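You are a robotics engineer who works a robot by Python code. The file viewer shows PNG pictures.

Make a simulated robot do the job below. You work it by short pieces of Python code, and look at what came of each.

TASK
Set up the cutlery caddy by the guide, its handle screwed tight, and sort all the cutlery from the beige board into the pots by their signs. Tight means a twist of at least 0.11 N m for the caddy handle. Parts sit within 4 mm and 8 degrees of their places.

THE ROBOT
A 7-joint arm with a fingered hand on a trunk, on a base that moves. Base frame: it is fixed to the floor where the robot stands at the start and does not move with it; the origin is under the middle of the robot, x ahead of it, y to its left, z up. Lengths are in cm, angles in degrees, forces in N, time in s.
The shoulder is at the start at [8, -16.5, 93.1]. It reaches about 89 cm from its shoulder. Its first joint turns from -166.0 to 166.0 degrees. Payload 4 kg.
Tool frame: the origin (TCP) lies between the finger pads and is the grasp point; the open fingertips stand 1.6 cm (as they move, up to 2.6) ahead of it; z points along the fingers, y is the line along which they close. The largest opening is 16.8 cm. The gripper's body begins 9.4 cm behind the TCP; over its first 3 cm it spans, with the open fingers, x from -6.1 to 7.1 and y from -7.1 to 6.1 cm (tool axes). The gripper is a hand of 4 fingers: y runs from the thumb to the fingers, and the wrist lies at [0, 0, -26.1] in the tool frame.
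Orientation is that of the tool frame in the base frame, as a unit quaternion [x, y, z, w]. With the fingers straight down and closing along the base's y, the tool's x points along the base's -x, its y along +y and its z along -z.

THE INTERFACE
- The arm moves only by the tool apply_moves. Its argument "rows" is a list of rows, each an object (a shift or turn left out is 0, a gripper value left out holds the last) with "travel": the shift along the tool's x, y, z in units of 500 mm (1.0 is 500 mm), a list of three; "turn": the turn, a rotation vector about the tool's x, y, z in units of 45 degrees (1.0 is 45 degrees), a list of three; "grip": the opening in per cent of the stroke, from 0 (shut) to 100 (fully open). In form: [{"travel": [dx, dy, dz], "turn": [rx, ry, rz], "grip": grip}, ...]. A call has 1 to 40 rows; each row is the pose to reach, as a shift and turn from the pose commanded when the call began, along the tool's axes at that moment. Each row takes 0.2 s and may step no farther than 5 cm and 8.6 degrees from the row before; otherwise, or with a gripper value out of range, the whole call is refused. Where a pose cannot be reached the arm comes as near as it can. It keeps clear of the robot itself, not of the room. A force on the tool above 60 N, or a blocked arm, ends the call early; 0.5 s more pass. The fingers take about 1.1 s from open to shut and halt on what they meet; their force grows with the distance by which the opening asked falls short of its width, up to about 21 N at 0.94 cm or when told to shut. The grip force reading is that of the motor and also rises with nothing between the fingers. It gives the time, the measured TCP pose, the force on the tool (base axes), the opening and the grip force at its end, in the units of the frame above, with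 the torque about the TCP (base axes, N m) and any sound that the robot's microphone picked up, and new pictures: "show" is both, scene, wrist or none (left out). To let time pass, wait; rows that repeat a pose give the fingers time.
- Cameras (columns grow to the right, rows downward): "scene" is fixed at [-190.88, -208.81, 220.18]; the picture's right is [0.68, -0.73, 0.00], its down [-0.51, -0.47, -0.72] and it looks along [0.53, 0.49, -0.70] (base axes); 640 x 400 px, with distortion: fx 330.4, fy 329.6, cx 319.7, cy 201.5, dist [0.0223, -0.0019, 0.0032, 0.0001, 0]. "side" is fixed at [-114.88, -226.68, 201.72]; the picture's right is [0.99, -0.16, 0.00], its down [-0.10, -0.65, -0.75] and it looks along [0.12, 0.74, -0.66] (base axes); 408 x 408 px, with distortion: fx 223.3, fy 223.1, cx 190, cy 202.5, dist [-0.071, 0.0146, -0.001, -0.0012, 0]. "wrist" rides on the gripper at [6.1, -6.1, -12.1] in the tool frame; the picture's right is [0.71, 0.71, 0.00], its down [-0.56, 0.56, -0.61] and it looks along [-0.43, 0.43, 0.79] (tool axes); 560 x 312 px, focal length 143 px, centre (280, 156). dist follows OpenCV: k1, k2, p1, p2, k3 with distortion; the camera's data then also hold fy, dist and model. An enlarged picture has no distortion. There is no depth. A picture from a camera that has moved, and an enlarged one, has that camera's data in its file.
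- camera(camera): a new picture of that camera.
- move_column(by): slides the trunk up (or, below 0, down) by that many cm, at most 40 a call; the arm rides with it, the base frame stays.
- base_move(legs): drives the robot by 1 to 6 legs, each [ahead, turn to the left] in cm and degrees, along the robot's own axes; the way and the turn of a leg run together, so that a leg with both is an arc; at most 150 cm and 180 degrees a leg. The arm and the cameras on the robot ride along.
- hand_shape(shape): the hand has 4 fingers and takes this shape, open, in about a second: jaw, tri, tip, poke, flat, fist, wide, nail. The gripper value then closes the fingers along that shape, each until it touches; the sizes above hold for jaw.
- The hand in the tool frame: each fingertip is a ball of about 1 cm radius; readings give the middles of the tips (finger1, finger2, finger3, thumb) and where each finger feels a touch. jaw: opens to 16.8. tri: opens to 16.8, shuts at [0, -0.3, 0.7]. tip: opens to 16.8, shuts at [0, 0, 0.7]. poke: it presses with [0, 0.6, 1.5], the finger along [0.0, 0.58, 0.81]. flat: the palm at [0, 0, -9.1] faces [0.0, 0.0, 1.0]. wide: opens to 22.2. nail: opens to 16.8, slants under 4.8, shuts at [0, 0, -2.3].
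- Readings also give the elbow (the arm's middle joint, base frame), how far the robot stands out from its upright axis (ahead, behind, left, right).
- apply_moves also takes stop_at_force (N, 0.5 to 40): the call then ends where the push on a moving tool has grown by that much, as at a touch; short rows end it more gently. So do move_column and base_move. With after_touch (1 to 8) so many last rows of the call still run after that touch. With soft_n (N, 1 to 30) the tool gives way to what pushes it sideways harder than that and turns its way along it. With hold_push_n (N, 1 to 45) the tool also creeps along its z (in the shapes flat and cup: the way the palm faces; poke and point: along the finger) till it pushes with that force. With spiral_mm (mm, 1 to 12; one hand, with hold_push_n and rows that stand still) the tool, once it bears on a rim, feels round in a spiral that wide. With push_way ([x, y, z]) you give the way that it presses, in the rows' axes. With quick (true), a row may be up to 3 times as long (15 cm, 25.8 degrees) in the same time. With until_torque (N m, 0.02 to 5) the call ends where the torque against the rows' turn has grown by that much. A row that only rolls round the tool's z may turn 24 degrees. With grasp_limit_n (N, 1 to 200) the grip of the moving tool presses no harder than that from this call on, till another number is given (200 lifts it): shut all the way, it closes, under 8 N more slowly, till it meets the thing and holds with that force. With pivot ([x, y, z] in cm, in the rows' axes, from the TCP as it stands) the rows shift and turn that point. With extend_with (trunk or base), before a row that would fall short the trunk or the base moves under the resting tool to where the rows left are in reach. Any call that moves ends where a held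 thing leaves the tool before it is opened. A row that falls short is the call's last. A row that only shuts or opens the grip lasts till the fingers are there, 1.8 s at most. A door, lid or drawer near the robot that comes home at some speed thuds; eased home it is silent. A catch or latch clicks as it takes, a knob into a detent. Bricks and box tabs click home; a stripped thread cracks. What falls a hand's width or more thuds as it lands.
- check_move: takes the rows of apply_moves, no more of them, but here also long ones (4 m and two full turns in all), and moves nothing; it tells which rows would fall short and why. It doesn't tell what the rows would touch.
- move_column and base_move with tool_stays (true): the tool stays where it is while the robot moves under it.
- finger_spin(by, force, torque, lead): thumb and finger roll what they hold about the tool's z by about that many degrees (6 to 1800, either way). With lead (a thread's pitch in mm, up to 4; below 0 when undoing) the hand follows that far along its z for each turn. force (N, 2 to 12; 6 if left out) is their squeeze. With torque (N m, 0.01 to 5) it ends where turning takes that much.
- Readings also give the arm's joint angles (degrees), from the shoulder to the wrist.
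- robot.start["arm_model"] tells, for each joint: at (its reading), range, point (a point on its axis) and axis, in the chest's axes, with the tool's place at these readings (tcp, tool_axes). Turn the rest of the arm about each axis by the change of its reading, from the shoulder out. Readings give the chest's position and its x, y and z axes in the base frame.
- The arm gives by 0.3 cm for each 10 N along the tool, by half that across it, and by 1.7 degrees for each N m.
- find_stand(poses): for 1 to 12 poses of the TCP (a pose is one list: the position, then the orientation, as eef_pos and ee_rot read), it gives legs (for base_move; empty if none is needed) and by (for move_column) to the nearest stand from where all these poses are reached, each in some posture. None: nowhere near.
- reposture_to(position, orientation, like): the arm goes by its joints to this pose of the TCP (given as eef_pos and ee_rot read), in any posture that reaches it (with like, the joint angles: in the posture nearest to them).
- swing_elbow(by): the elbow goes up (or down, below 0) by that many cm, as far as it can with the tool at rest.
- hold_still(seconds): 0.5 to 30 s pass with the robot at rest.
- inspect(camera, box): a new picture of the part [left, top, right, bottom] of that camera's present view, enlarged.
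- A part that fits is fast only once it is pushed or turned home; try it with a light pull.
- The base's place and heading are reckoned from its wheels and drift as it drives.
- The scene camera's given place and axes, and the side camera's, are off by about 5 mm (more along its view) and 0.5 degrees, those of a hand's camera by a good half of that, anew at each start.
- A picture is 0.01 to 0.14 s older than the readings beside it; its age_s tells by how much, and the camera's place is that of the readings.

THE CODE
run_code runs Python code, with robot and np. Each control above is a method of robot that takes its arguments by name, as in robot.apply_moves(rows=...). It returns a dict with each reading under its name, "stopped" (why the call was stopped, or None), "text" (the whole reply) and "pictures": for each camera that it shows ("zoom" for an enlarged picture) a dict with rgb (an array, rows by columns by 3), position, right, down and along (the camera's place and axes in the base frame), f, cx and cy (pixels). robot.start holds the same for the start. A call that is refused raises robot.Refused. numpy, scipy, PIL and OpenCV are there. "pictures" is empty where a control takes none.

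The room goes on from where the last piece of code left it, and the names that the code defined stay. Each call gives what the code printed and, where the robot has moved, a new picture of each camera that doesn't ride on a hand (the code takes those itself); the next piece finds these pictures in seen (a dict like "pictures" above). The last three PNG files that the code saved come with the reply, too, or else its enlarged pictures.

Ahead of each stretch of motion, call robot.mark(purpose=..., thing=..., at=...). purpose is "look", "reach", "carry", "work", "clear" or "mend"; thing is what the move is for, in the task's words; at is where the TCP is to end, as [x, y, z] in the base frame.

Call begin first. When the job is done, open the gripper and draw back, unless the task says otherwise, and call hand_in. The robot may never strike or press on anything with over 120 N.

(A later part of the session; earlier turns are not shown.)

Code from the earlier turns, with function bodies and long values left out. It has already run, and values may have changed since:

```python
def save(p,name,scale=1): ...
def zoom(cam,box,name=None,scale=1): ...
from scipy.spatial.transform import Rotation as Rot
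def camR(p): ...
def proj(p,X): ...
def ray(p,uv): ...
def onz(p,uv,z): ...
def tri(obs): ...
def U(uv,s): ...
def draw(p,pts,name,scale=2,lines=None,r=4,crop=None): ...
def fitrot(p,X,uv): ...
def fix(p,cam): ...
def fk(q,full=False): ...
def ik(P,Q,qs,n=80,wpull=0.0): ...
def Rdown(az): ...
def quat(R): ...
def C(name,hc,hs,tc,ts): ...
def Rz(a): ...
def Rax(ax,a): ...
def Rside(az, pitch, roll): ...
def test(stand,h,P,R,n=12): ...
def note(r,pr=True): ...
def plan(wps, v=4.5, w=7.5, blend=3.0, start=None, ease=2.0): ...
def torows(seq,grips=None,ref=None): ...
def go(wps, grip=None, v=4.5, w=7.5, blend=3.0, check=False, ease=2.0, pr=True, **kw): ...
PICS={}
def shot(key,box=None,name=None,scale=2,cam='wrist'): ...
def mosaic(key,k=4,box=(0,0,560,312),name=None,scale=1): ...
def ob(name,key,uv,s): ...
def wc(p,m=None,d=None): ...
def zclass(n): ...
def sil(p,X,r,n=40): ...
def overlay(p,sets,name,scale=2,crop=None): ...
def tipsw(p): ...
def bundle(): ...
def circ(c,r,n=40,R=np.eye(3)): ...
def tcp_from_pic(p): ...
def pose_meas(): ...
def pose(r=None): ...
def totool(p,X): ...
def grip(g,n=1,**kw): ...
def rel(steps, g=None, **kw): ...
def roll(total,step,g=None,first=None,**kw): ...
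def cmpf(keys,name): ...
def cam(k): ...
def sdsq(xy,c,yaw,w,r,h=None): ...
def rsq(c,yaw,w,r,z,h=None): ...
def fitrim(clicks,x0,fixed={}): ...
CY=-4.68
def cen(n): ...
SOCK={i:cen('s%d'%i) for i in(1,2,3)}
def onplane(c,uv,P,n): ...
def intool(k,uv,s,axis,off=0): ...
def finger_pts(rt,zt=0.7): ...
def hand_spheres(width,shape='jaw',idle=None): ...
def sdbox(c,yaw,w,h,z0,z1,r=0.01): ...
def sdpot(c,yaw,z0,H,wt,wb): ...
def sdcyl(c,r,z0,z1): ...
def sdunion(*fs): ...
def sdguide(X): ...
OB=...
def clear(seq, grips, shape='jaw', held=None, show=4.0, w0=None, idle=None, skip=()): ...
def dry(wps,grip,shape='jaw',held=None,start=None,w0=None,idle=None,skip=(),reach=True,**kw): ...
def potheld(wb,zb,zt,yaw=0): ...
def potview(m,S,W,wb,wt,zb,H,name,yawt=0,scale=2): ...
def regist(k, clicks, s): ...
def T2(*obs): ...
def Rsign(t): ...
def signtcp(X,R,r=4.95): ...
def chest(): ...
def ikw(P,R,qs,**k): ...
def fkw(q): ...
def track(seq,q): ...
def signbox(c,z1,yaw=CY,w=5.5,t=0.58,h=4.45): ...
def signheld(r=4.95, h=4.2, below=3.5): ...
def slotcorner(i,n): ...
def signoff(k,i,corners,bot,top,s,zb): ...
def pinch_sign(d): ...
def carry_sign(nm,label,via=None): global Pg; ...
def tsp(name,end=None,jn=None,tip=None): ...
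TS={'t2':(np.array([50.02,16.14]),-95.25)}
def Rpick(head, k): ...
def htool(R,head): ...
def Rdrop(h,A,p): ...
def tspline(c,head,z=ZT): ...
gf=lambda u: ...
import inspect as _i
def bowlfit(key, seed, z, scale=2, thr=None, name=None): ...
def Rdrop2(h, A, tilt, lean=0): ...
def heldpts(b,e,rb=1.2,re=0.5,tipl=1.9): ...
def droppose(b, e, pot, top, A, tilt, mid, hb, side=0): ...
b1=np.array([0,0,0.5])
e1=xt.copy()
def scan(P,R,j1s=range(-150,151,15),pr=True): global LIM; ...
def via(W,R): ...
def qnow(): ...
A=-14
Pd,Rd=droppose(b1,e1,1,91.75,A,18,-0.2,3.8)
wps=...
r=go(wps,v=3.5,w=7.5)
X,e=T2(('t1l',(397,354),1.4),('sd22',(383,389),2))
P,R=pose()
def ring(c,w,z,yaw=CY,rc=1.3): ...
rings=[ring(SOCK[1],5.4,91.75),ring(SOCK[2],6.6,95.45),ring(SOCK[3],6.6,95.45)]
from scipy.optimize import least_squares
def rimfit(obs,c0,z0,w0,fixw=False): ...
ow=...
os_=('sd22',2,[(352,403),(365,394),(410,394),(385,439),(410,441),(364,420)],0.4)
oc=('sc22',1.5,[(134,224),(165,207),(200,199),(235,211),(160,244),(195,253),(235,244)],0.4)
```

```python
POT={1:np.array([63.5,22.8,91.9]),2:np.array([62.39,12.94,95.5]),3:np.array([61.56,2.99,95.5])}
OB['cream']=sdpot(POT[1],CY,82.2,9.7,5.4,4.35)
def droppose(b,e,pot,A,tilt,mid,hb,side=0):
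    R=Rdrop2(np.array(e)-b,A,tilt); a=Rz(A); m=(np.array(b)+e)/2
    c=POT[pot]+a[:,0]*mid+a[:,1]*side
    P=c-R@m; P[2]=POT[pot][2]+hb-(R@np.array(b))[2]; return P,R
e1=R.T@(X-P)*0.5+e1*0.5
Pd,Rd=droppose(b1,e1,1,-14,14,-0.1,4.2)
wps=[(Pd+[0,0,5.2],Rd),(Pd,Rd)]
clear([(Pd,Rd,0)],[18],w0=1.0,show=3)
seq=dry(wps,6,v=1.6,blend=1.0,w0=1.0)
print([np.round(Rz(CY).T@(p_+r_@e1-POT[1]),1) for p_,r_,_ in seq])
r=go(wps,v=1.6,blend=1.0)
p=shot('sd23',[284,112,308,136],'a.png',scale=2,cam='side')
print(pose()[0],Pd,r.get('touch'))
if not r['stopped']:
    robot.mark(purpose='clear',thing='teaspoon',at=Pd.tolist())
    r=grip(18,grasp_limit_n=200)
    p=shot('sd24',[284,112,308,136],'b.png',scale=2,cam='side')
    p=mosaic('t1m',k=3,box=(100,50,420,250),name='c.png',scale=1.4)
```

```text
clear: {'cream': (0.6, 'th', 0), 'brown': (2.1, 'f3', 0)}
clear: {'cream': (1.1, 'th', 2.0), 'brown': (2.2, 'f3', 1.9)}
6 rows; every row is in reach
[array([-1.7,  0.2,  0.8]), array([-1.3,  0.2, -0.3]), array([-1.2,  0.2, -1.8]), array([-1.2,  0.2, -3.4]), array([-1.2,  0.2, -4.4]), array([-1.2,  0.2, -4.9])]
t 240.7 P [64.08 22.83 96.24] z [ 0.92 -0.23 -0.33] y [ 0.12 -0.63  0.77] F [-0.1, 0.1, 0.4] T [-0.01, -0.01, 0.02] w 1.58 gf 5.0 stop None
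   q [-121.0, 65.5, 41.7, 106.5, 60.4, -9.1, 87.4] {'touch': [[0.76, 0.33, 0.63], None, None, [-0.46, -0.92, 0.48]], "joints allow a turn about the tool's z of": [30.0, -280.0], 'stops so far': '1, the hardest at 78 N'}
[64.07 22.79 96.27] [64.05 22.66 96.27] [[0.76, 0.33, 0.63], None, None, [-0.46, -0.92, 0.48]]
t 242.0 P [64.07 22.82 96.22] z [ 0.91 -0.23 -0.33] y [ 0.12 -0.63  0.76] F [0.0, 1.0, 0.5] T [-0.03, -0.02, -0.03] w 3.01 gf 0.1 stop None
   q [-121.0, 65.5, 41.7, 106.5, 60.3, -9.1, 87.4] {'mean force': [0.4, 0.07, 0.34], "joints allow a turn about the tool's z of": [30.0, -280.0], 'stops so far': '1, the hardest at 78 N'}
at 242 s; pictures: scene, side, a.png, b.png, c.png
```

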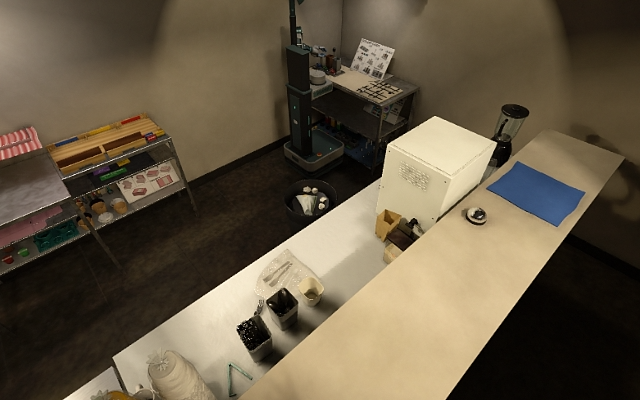

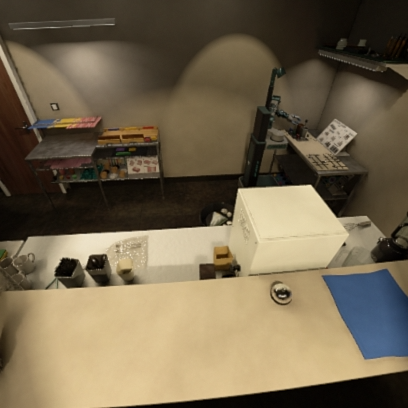

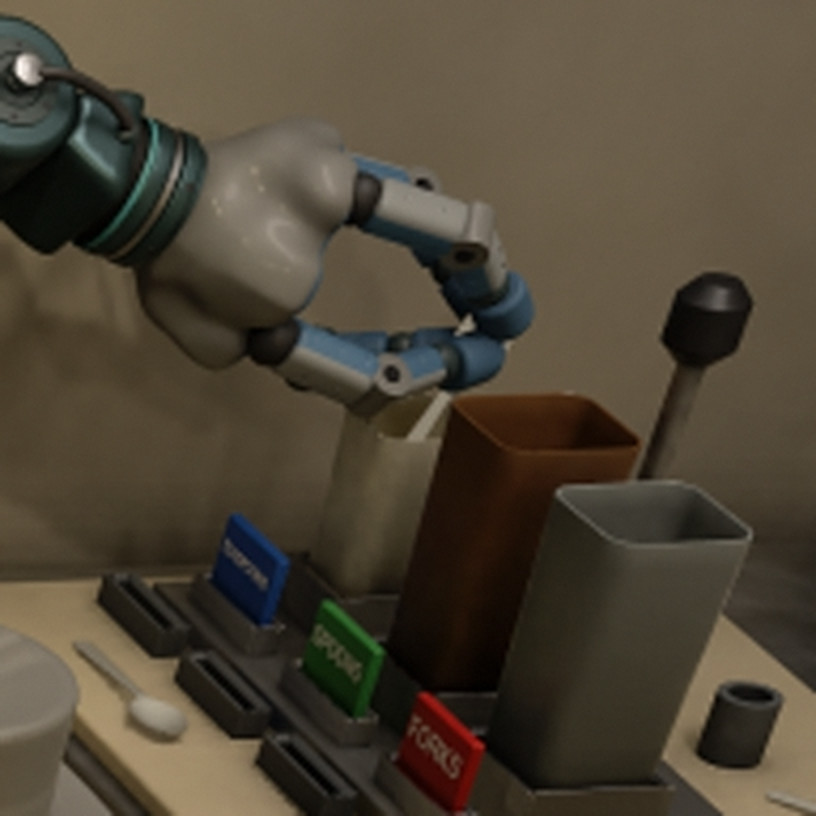

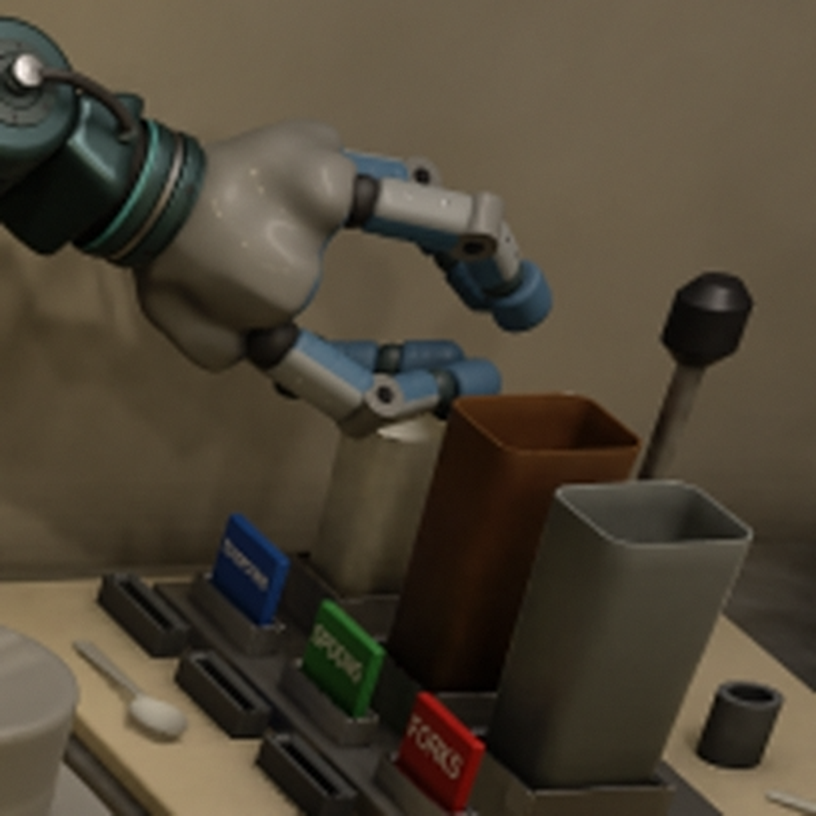

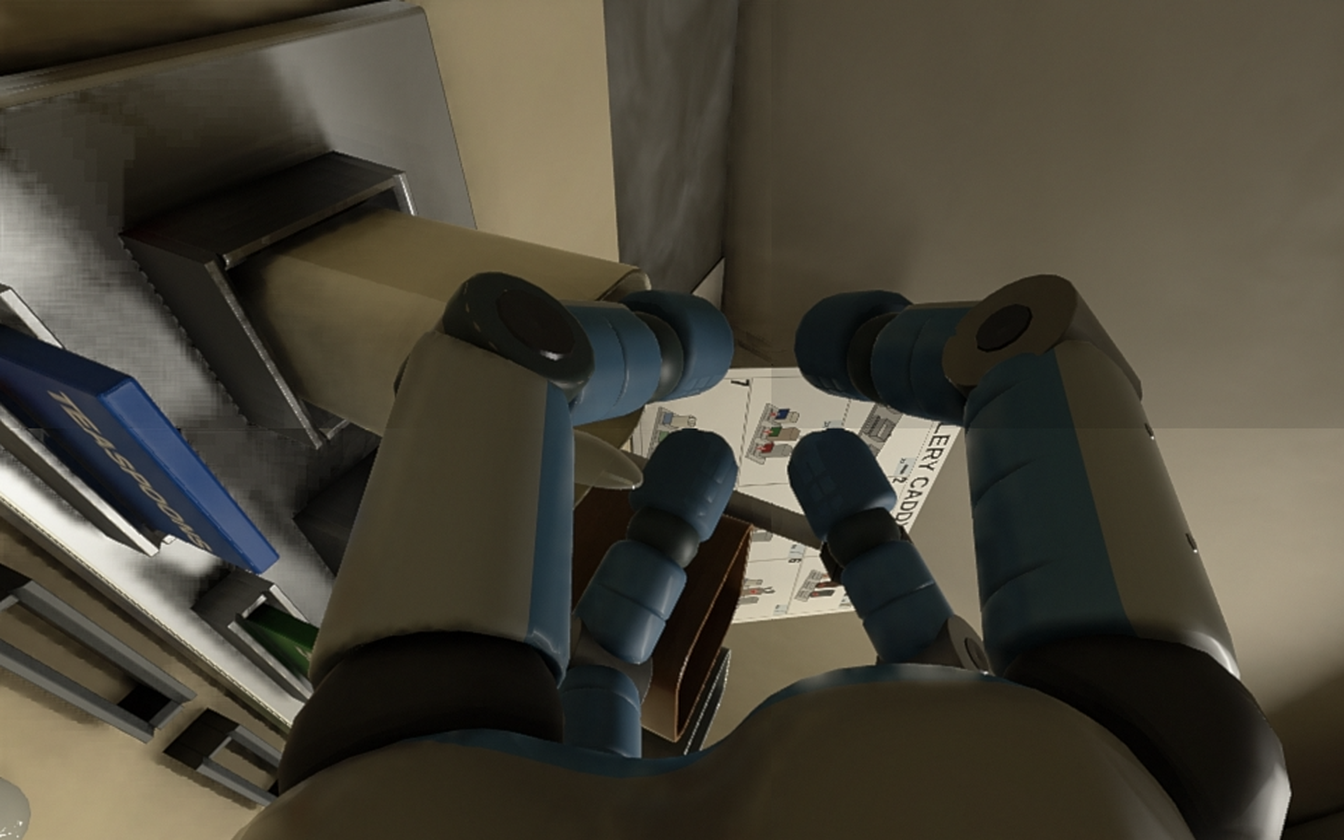

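```python
OB['inCream']=sdpot(POT[1],CY,91.9,1.7,5.6,5.6)
def slerpR(Ra,Rb,t): return Ra@Rot.from_rotvec(t*Rot.from_matrix(Ra.T@Rb).as_rotvec()).as_matrix()
P,R=pose(); c2,h2=TS['t2']; print(c2,h2)
Rp=Rpick(h2,2); tg=np.r_[c2[:2],83.1]
wps=[(P+[-1.2,0.6,3.5],R),(np.array([56,22,98.5]),slerpR(R,Rp,0.4)),(np.array([49.6,17,92.]),slerpR(R,Rp,0.92)),(tg+[-0.2,0,3.6],Rp)]
seq=dry(wps,15,v=3.2,skip=('tsp2',)); print(np.round(track(seq+[(tg,Rp)],qnow())[::-3][::-1]))
clear([(tg,Rp,0)],[15],w0=2.5,skip=('tsp2','board'));
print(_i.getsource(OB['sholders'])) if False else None
```

```text
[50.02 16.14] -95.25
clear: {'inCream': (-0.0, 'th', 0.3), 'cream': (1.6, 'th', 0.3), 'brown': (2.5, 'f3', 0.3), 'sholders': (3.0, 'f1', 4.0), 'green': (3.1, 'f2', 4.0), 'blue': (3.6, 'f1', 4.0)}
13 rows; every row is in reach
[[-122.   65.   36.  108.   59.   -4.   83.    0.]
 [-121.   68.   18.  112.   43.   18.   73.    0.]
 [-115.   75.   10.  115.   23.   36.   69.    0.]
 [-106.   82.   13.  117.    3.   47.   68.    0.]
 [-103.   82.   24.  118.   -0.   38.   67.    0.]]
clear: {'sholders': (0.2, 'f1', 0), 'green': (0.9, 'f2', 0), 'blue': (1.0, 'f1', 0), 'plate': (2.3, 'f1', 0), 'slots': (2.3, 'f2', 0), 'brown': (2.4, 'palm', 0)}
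at 242 s; pictures: scene, side
```

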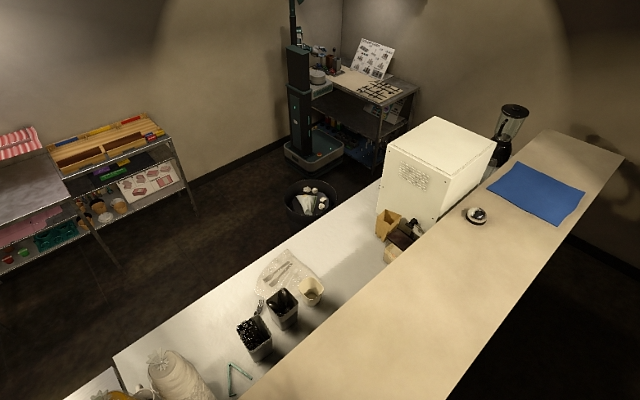

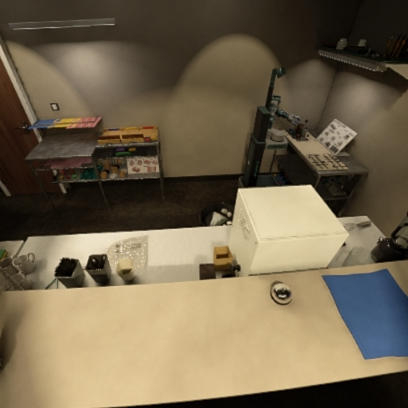

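```python
robot.mark(purpose='reach',thing='teaspoon',at=tg.tolist())
r=go(wps,grip=15,v=3.2)
p=mosaic('t2a',k=4,box=(190,60,370,200),name='a.png',scale=1.8)
p=shot('sd25',[284,118,308,142],'b.png',scale=2,cam='side')
print(pose()[0],r['fingertips'])
```

```text
t 245.0 P [49.77 16.03 86.7 ] z [-0.    0.01 -1.  ] y [ 0.64 -0.77 -0.01] F [0.1, -0.9, 0.1] T [-0.02, -0.01, -0.02] w 2.62 gf 0.1 stop None
   q [-104.7, 84.1, 18.4, 116.9, -0.6, 44.8, 67.2] {"joints allow a turn about the tool's z of": [100.0, -240.0], 'stops so far': '1, the hardest at 78 N'}
[49.81 16.03 86.73] [[2.18, 0.07, 0.75], [0.01, 2.15, 0.71], [-2.16, 0.04, 0.7], [0.02, -2.21, 0.6]]
at 245 s; pictures: scene, side, a.png, b.png
```

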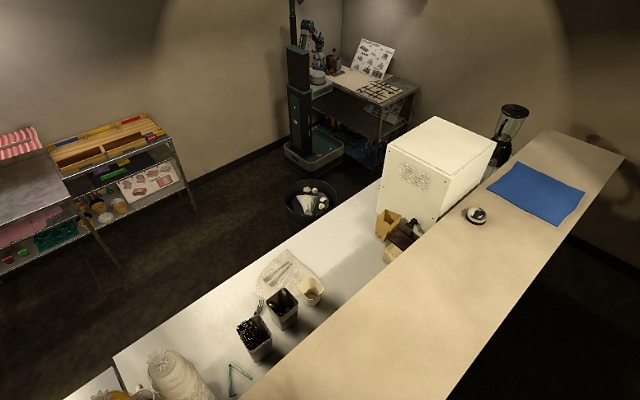

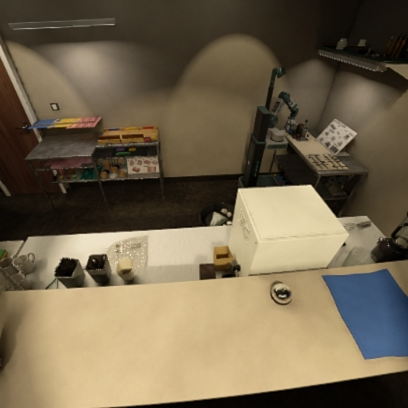

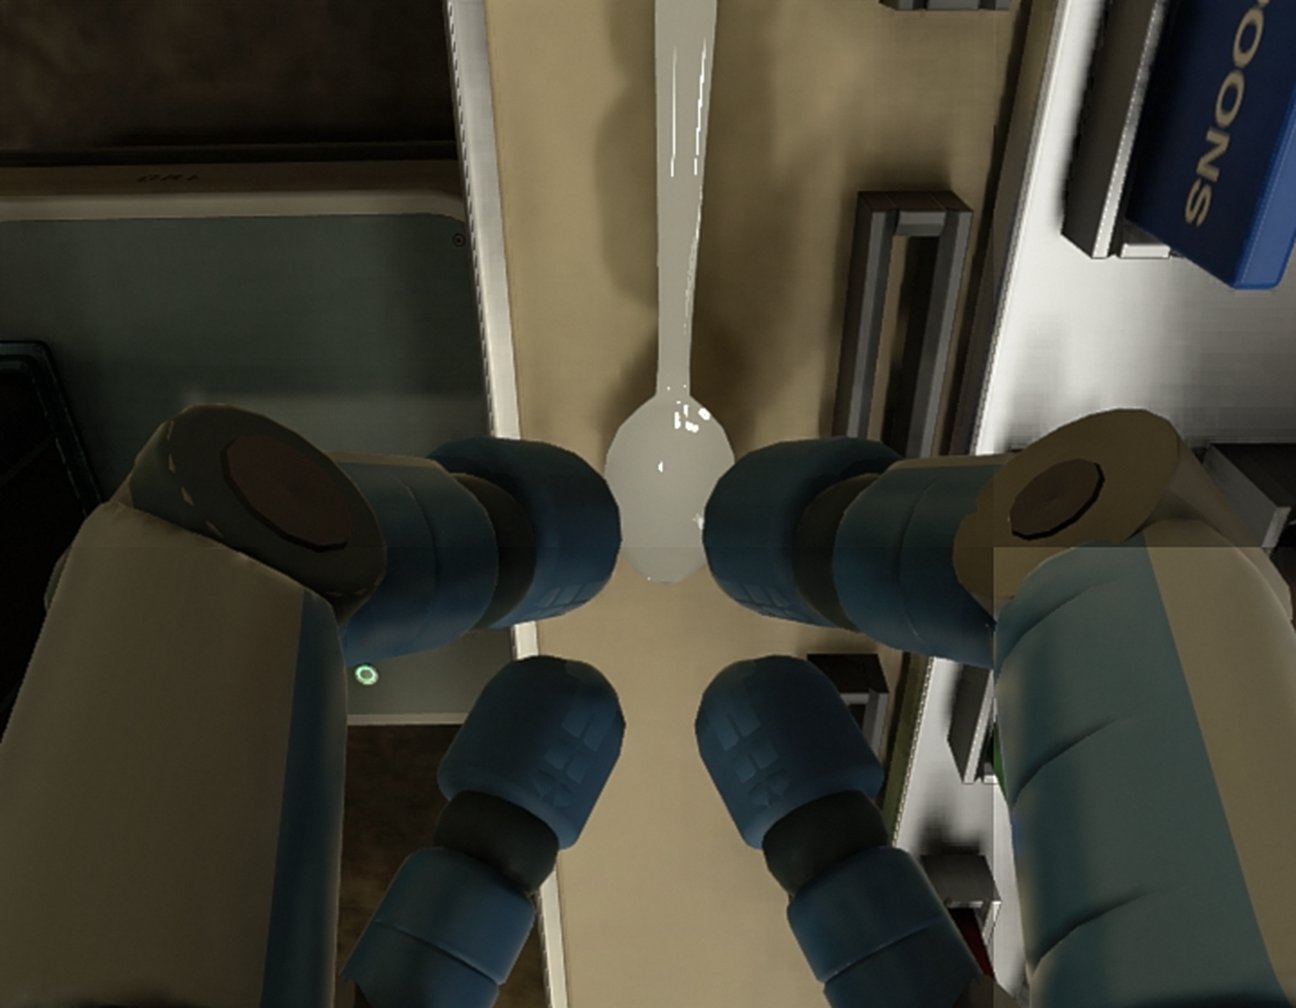

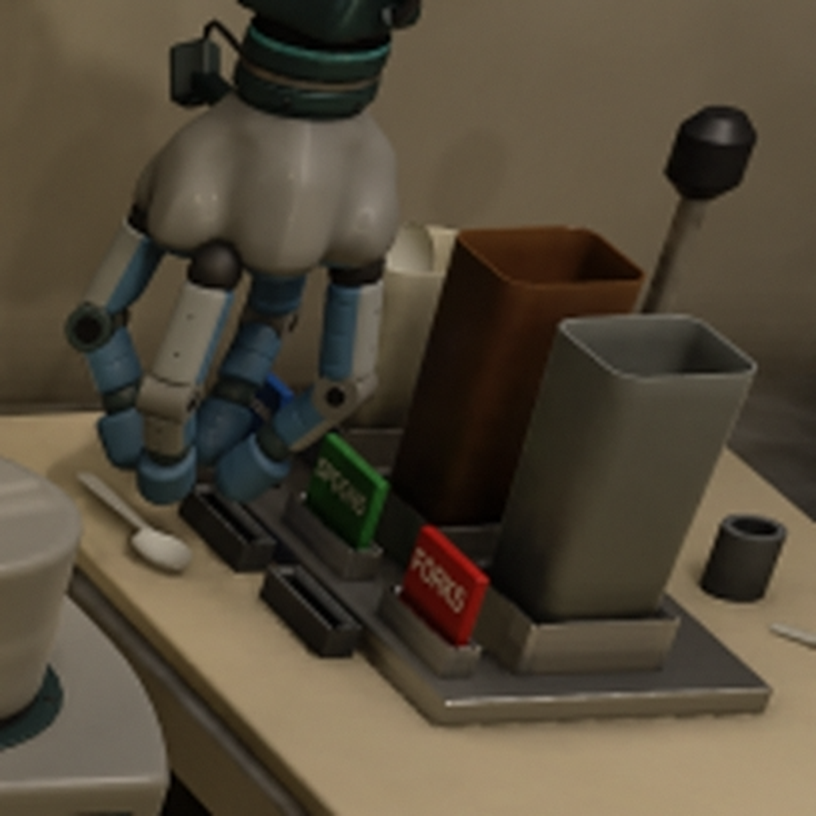

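```python
def W2(key,s,pts,z): return np.array([onz(cam(key),U(p,s),z) for p in pts])
for z in(81.42,81.72):
    w=W2('t2a',1.8,[(665,583),(674,392),(605,478),(736,478),(686,2)],z)
    print(z,(w[0]+w[1])/2,(w[2]+w[3])/2,np.linalg.norm(w[0]-w[1]),np.linalg.norm(w[2]-w[3]),np.degrees(np.arctan2(*(w[0]-w[4])[1::-1])))
print(W2('t2a',1.8,[(860,210),(836,435)],82.4))
p=shot('t2z',[289,134,297,142],'a.png',scale=2,cam='side')
p=shot('t3z',[308,136,316,144],'b.png',scale=2,cam='side')
print(T2(('t2a',(665,583),1.8),('sd25',(186,567),2)),T2(('t2a',(674,392),1.8),('sd25',(141,527),2)))
```

```text
81.42 [50.03 16.21 81.42] [50.07 16.52 81.42] 3.829436275794724 2.38149344717135 -96.081736140457
81.72 [50.03 16.36 81.72] [50.08 16.66 81.72] 3.762810520641004 2.340059463711613 -96.08173614045701
[[53.16 21.   82.4 ]
 [52.9  17.53 82.4 ]]
(array([49.96, 14.2 , 81.42]), array([0.18, 0.18])) (array([50.15, 18.24, 81.59]), array([0.12, 0.12]))
at 245 s; pictures: a.png, b.png
```

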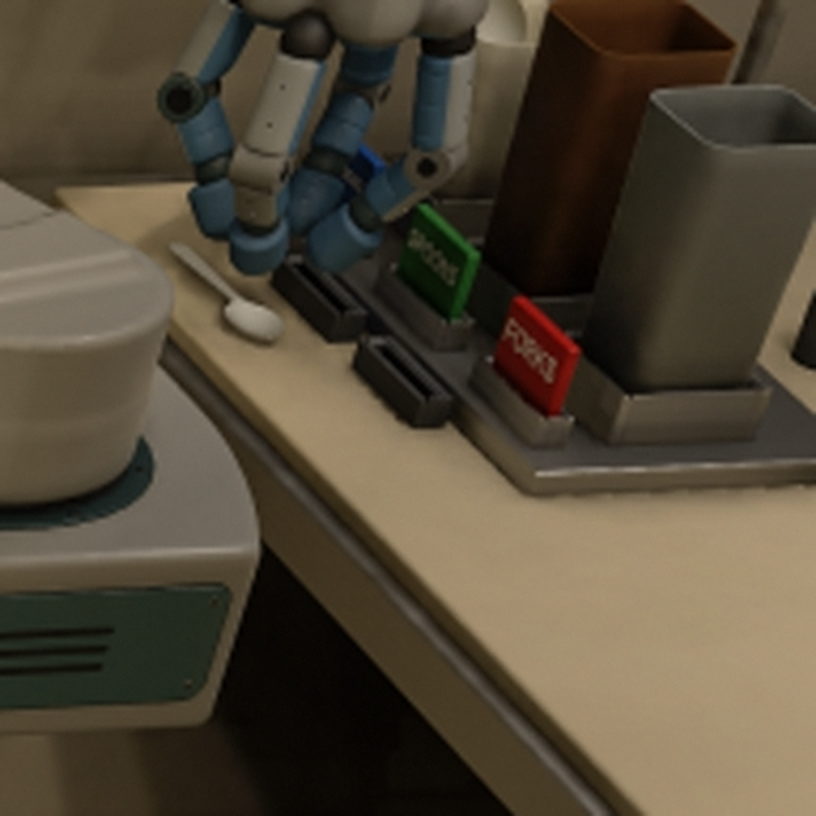

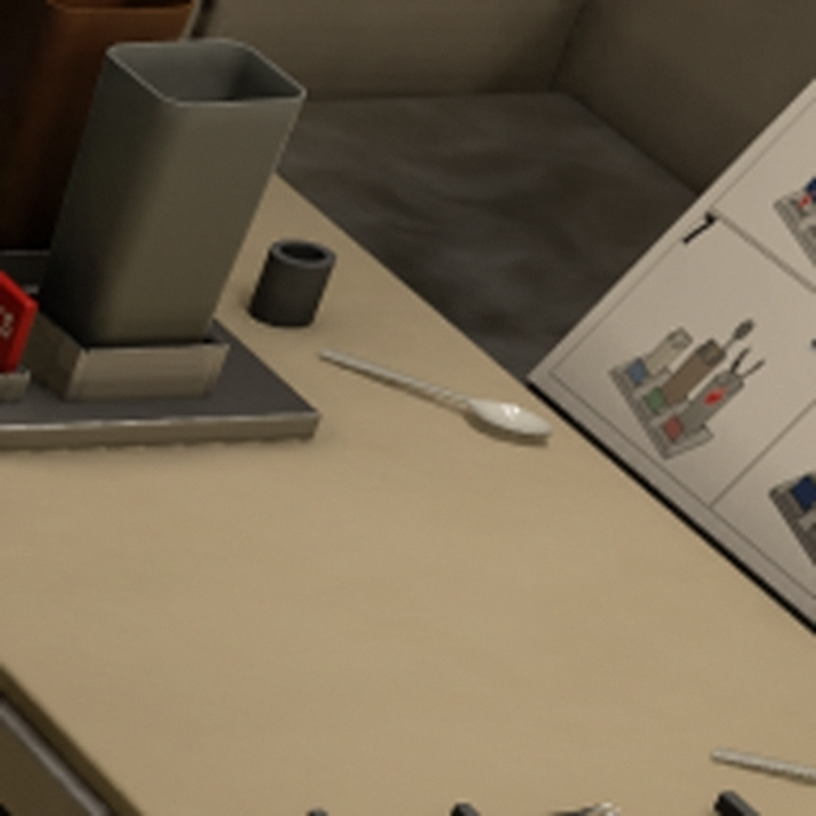

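```python
Rp=Rpick(-96,2); tg=np.array([49.95,16.28,83.07])
r=go([(tg+[0,0,2.0],Rp),(tg,Rp)],grip=15,v=1.2,blend=0.6,stop_at_force=4)
P,R=pose(); print(P,r.get('touch'))
p=shot('t2b',[210,95,350,185],'a.png',scale=2)
if not r['stopped']:
    dz=float(np.clip(83.08-P[2],-0.15,0.15))
    r=rel([(0,0,dz)]*5,g=0,grasp_limit_n=5)
    print(pose()[0],r['fingertips'],r.get('touch'))
    p=mosaic('t2c',k=4,box=(190,40,370,190),name='b.png',scale=1.8)
```

```text
t 247.0 P [49.99 16.34 83.01] z [-0. -0. -1.] y [ 0.63 -0.78  0.  ] F [-0.9, -0.9, 0.3] T [0.0, 0.0, -0.01] w 2.62 gf 0.1 stop None
   q [-104.1, 82.3, 24.3, 117.4, 0.4, 38.7, 68.8] {"joints allow a turn about the tool's z of": [100.0, -240.0], 'stops so far': '1, the hardest at 78 N'}
[49.96 16.38 83.06] None
t 248.6 P [50.1  16.44 83.23] z [ 0.   -0.01 -1.  ] y [ 0.62 -0.78  0.  ] F [0.6, -1.8, 3.0] T [0.01, -0.04, -0.02] w 1.86 gf 5.0 stop None
   q [-104.2, 82.3, 24.0, 117.4, 0.4, 38.8, 68.9] {'mean force': [-0.26, -1.07, 3.45], 'touch': [[1.42, -0.31, 1.36], [-0.22, 1.55, 1.54], [-1.34, 0.36, 1.37], [-0.01, -1.37, 1.29]], "joints allow a turn about the tool's z of": [100.0, -240.0], 'stops so far': '1, the hardest at 78 N'}
[50.09 16.42 83.18] [[1.44, -0.01, 0.47], [-0.07, 1.38, 0.47], [-1.27, 0.1, 0.35], [-0.03, -1.5, 0.5]] [[1.42, -0.31, 1.36], [-0.22, 1.55, 1.54], [-1.34, 0.36, 1.37], [-0.01, -1.37, 1.29]]
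at 249 s; pictures: scene, side, a.png, b.png
```

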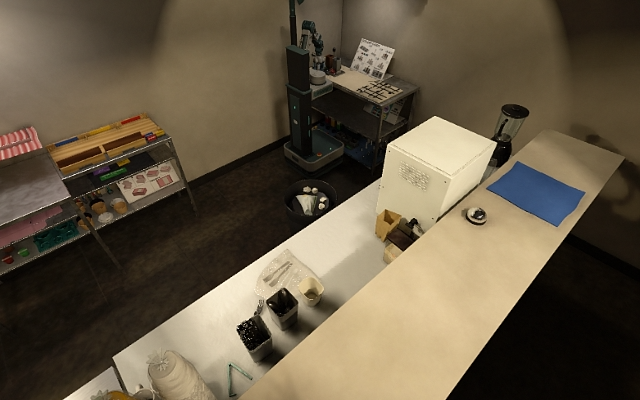

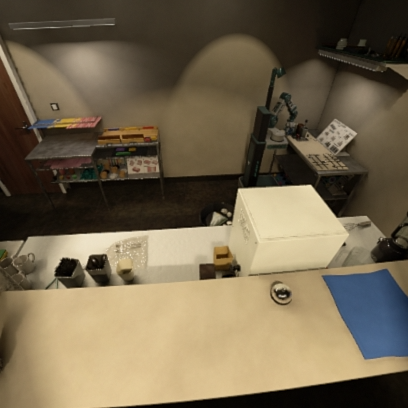

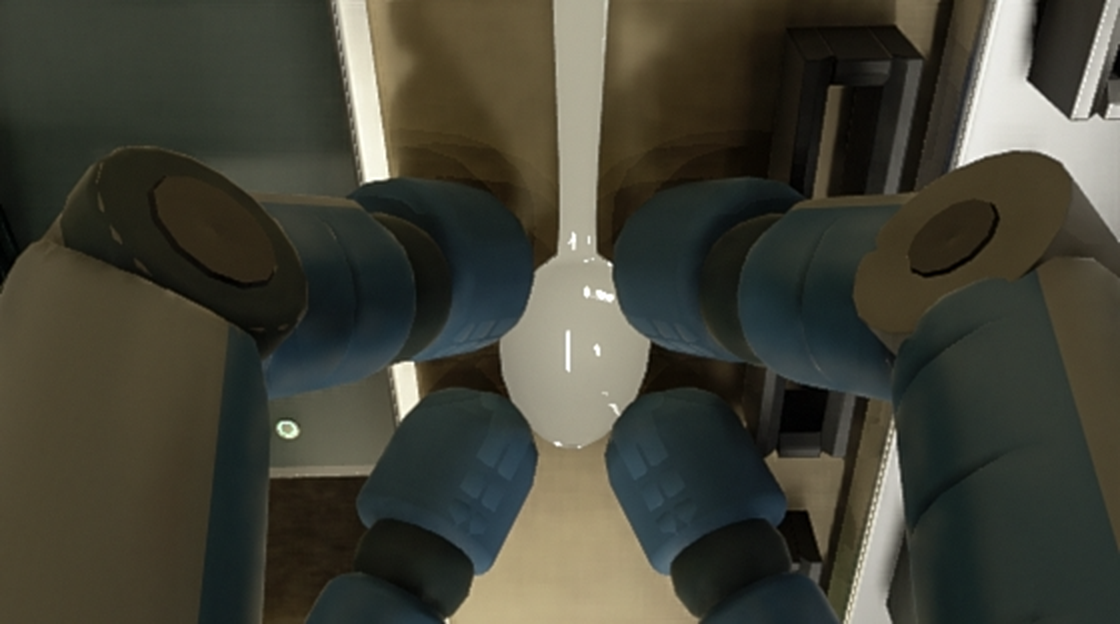

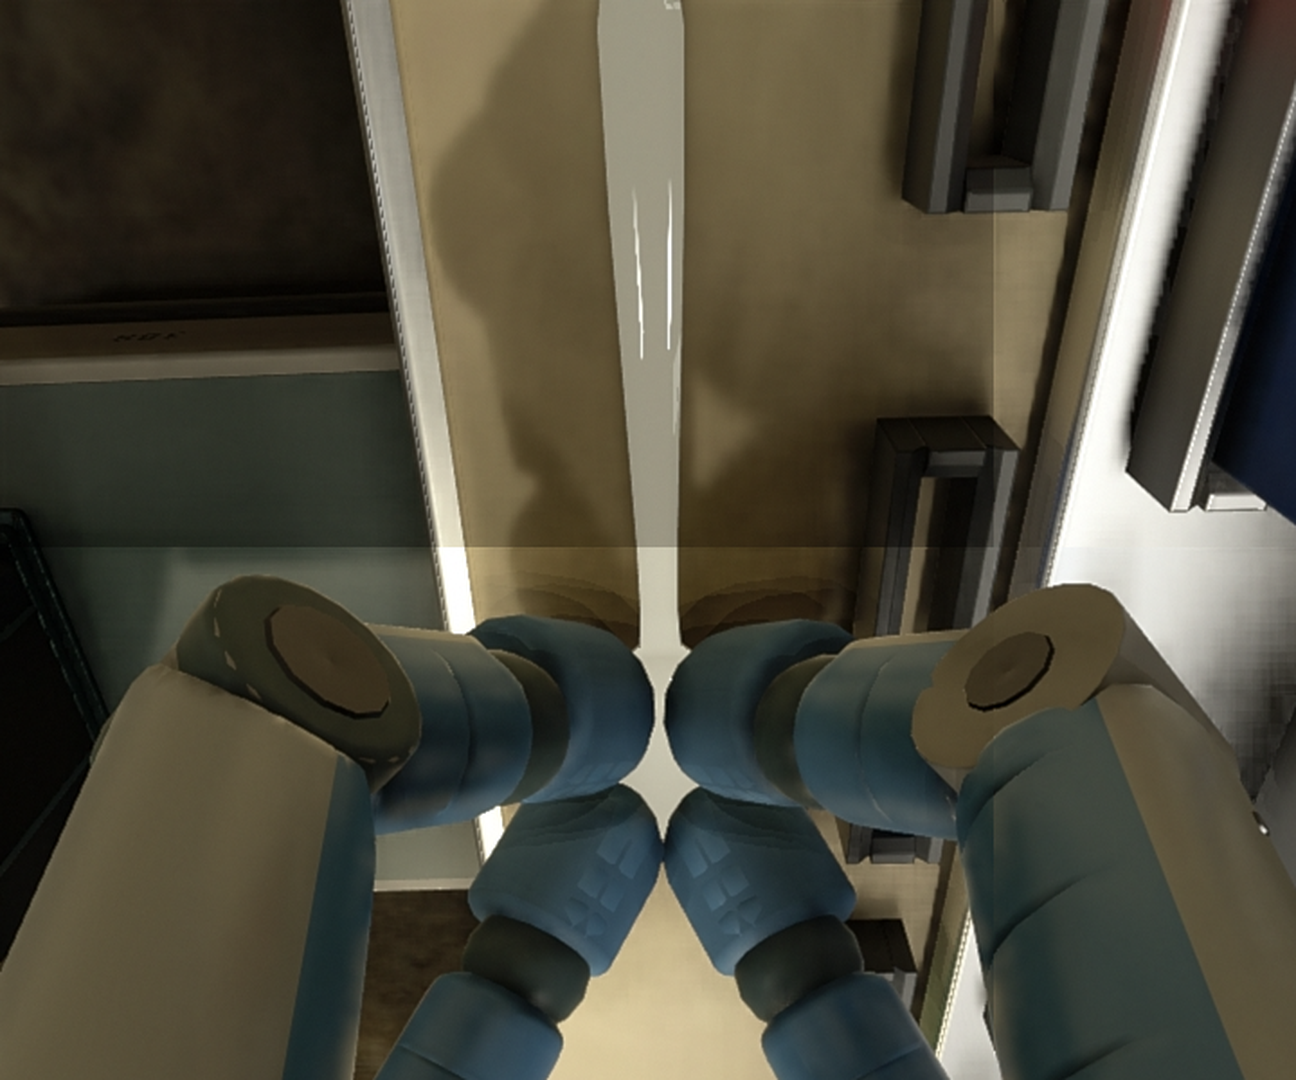

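```python
P,R=pose()
robot.mark(purpose='carry',thing='teaspoon',at=[float(P[0]),float(P[1]),float(P[2]+5)])
r=rel([(0,0,0.3),(0,0,0.8),(0,0,1.6),(-0.1,0,2.6),(-0.2,0,3.8),(-0.3,0,5.0)])
print(r['fingertips'],r.get('touch'))
p=mosaic('t2d',k=3,box=(190,0,370,200),name='a.png',scale=1.6)
p=shot('sd26',[284,124,304,144],'b.png',scale=2,cam='side')
p=shot('sc26',[316,58,346,82],'c.png',scale=1.5,cam='scene')
```

```text
t 250.2 P [49.5  16.33 88.27] z [-0.   -0.01 -1.  ] y [ 0.63 -0.78  0.  ] F [-0.7, -0.4, 0.5] T [-0.01, 0.01, -0.05] w 0.49 gf 2.4 stop None
   q [-103.7, 81.7, 15.9, 117.1, 0.4, 47.4, 68.8] {'touch': [[1.41, -0.63, 1.74], [-0.13, 1.58, 1.71], [-1.58, 0.67, 1.79], [-0.05, -1.51, 1.71]], "joints allow a turn about the tool's z of": [100.0, -240.0], 'stops so far': '1, the hardest at 78 N'}
[[1.31, 0.05, 0.66], [0.01, 1.54, 0.74], [-1.42, -0.03, 0.61], [-0.02, -1.41, 0.81]] [[1.41, -0.63, 1.74], [-0.13, 1.58, 1.71], [-1.58, 0.67, 1.79], [-0.05, -1.51, 1.71]]
at 250 s; pictures: scene, side, a.png, b.png, c.png
```

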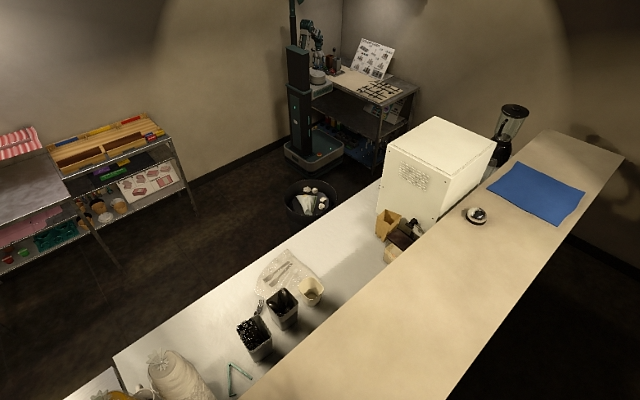

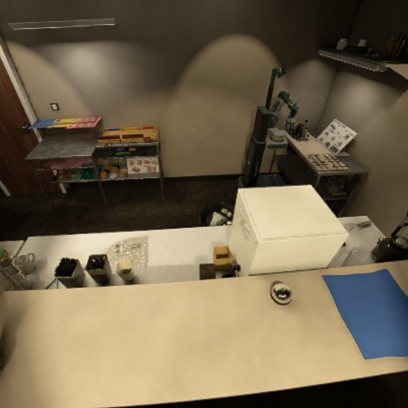

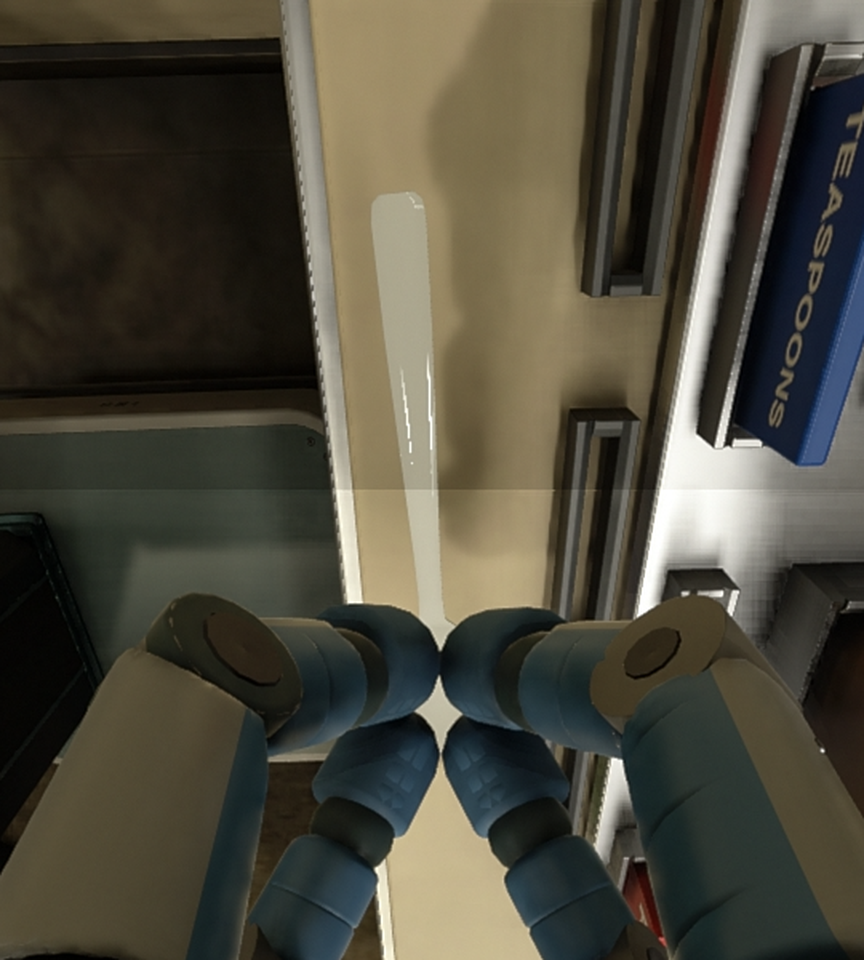

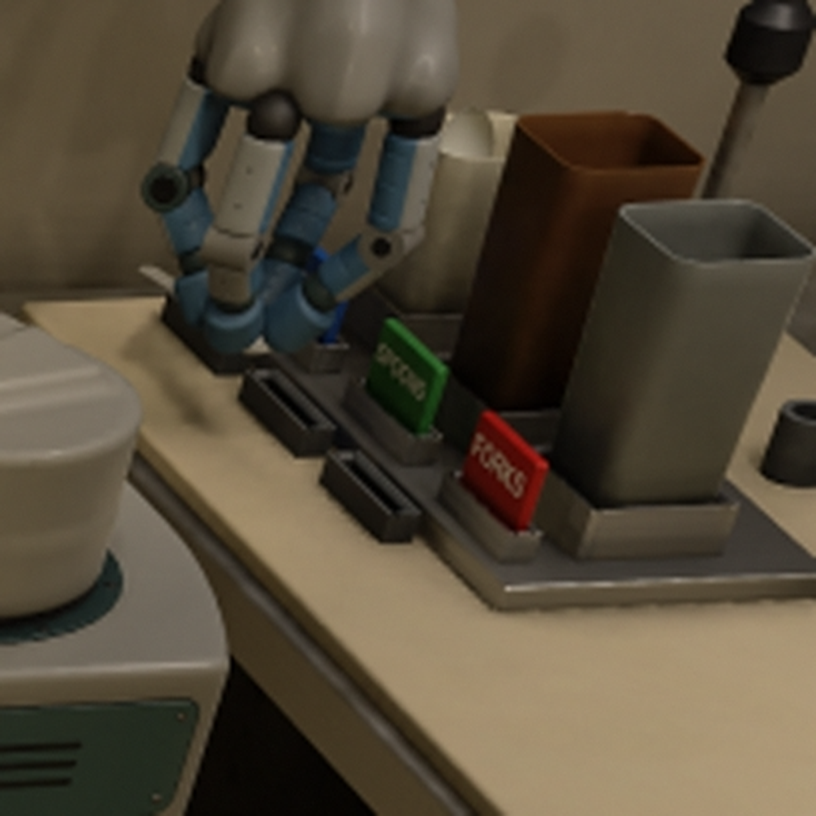

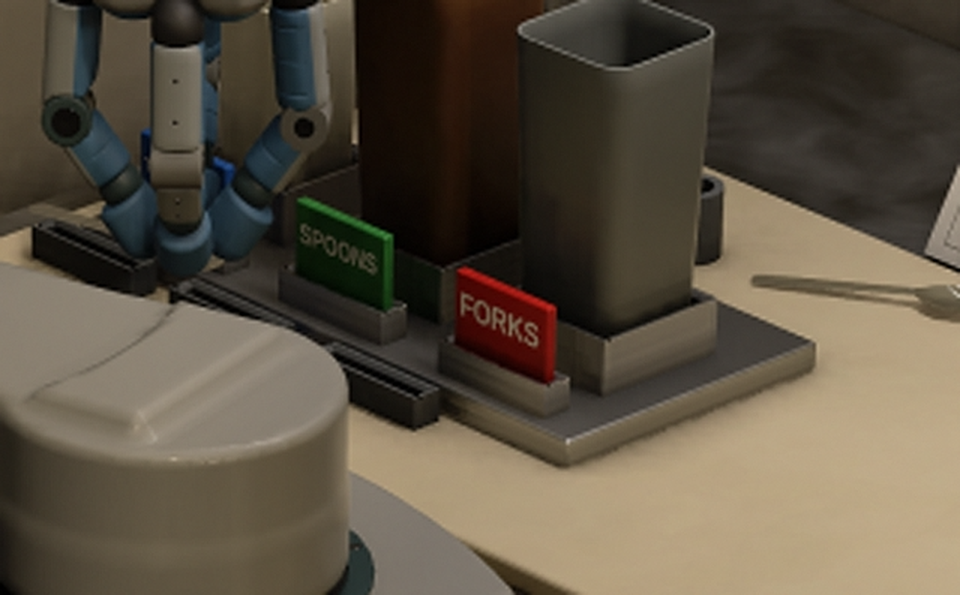

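```python
X,e=T2(('t2d',(398,194),1.6),('sd26',(141,269),2),('sc26',(34,209),1.5)); P,R=pose(); e2=R.T@(X-P); b2=np.array([0,0,1.7]); print(X,e,e2,np.linalg.norm(e2-b2))
H2=heldpts(b2,e2)
for tilt,hb in((12,4.3),(16,4.0),(20,3.8)):
    Pd,Rd=droppose(b2,e2,1,-14,tilt,0.0,hb); print(tilt,hb,Pd,Rd[:,2]); clear([(Pd,Rd,0)],[18],w0=0.5,show=3,skip=('tsp2',))
Pd,Rd=droppose(b2,e2,1,-14,14,0.0,4.2)
wps=[(np.array([49.5,16.5,93.5]),slerpR(R,Rd,0.05)),(np.array([53.5,19.5,101]),slerpR(R,Rd,0.45)),(Pd+[-2.5,0,10.5],slerpR(R,Rd,0.9)),(Pd+[0,0,7.5],Rd)]
seq=dry(wps,3,held=H2,v=3.2,skip=('tsp2',)); print(np.round(track(seq+[(Pd,Rd)],qnow())[::-3][::-1]))
```

```text
[49.67 25.4  85.46] [0.04 0.09 0.06] [ 5.87 -7.03  2.71] 9.21840098952999
12 4.3 [62.86 22.96 96.73] [ 0.92 -0.23 -0.31]
clear: {'inCream': (-0.3, 'th', 0), 'cream': (1.3, 'th', 0)}
16 4.0 [63.21 22.87 96.54] [ 0.9  -0.22 -0.38]
clear: {'inCream': (-0.4, 'th', 0), 'cream': (1.3, 'th', 0)}
20 3.8 [63.55 22.79 96.45] [ 0.87 -0.22 -0.44]
clear: {'inCream': (-0.4, 'th', 0), 'cream': (1.3, 'th', 0)}
clear: {'inCream': (1.0, 'held', 4.0), 'cream': (2.7, 'held', 4.0)}
17 rows; every row is in reach
[[-106.   77.   10.  112.   12.   56.   61.    0.]
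 [-109.   63.   12.  106.   39.   53.   39.    0.]
 [-110.   53.   16.  103.   57.   43.   21.    0.]
 [-111.   49.   18.  104.   63.   29.   10.    0.]
 [-111.   49.   20.  111.   63.    9.    4.    0.]
 [-111.   51.   36.  117.   62.   -8.   17.    0.]]
at 250 s; pictures: scene, side
```

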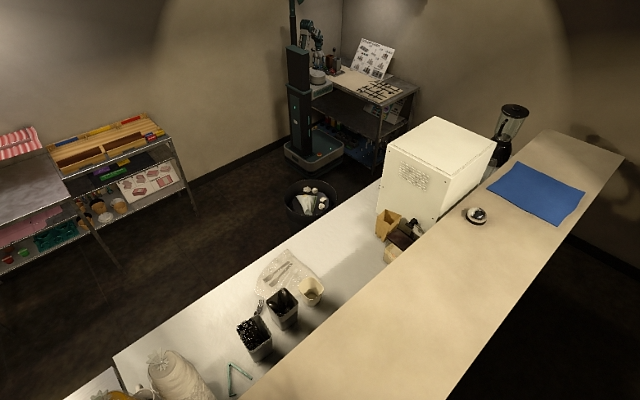

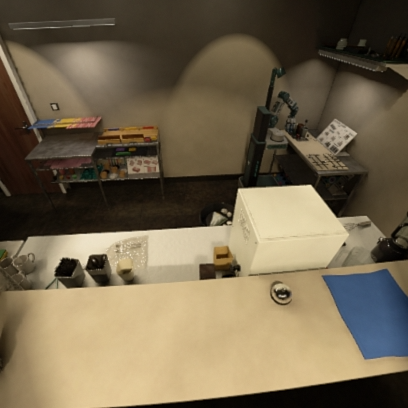

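```python
Pd,Rd=droppose(b2,e2,1,-14,14,0.2,4.4,side=0.5)
wps=[(np.array([49.5,16.5,93.5]),slerpR(R,Rd,0.05)),(np.array([53.5,19.5,101]),slerpR(R,Rd,0.45)),(Pd+[-2.5,0,10.5],slerpR(R,Rd,0.9)),(Pd+[0,0,7.0],Rd)]
robot.mark(purpose='carry',thing='teaspoon',at=Pd.tolist())
r=go(wps,v=3.0,w=7)
print(r['fingertips'],r.get('touch'),pose()[0],Pd)
p=mosaic('t2e',k=3,box=(170,0,390,200),name='a.png',scale=1.6)
p=shot('sd27',[284,112,308,136],'b.png',scale=2,cam='side')
P,R=pose()
overlay(PICS['t2e'],[(cam('t2e'),[ring(POT[1],5.4,91.9)],'red'),(cam('t2e'),[np.array([P+R@b2,P+R@e2,P+R@e2-[0,0,7]])],'lime')],'a.png',1.6)
```

```text
t 254.4 P [ 63.36  23.52 103.88] z [ 0.91 -0.22 -0.35] y [0.41 0.55 0.73] F [0.3, -0.6, 0.3] T [-0.01, 0.01, -0.02] w 0.84 gf 5.1 stop None
   q [-111.2, 52.0, 25.5, 113.5, 60.9, -1.5, 5.4] {'touch': [[1.29, -0.31, 1.47], [-0.24, 1.49, 1.62], [-1.35, 0.3, 1.52], [0.33, -1.33, 1.49]], "joints allow a turn about the tool's z of": [130.0, -190.0], 'stops so far': '1, the hardest at 78 N'}
[[1.17, -0.11, 0.61], [-0.09, 1.39, 0.69], [-1.34, -0.01, 0.62], [-0.08, -1.3, 0.56]] [[1.29, -0.31, 1.47], [-0.24, 1.49, 1.62], [-1.35, 0.3, 1.52], [0.33, -1.33, 1.49]] [ 63.42  23.48 103.83] [63.35 23.35 96.89]
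at 254 s; pictures: scene, side, b.png, a.png
```

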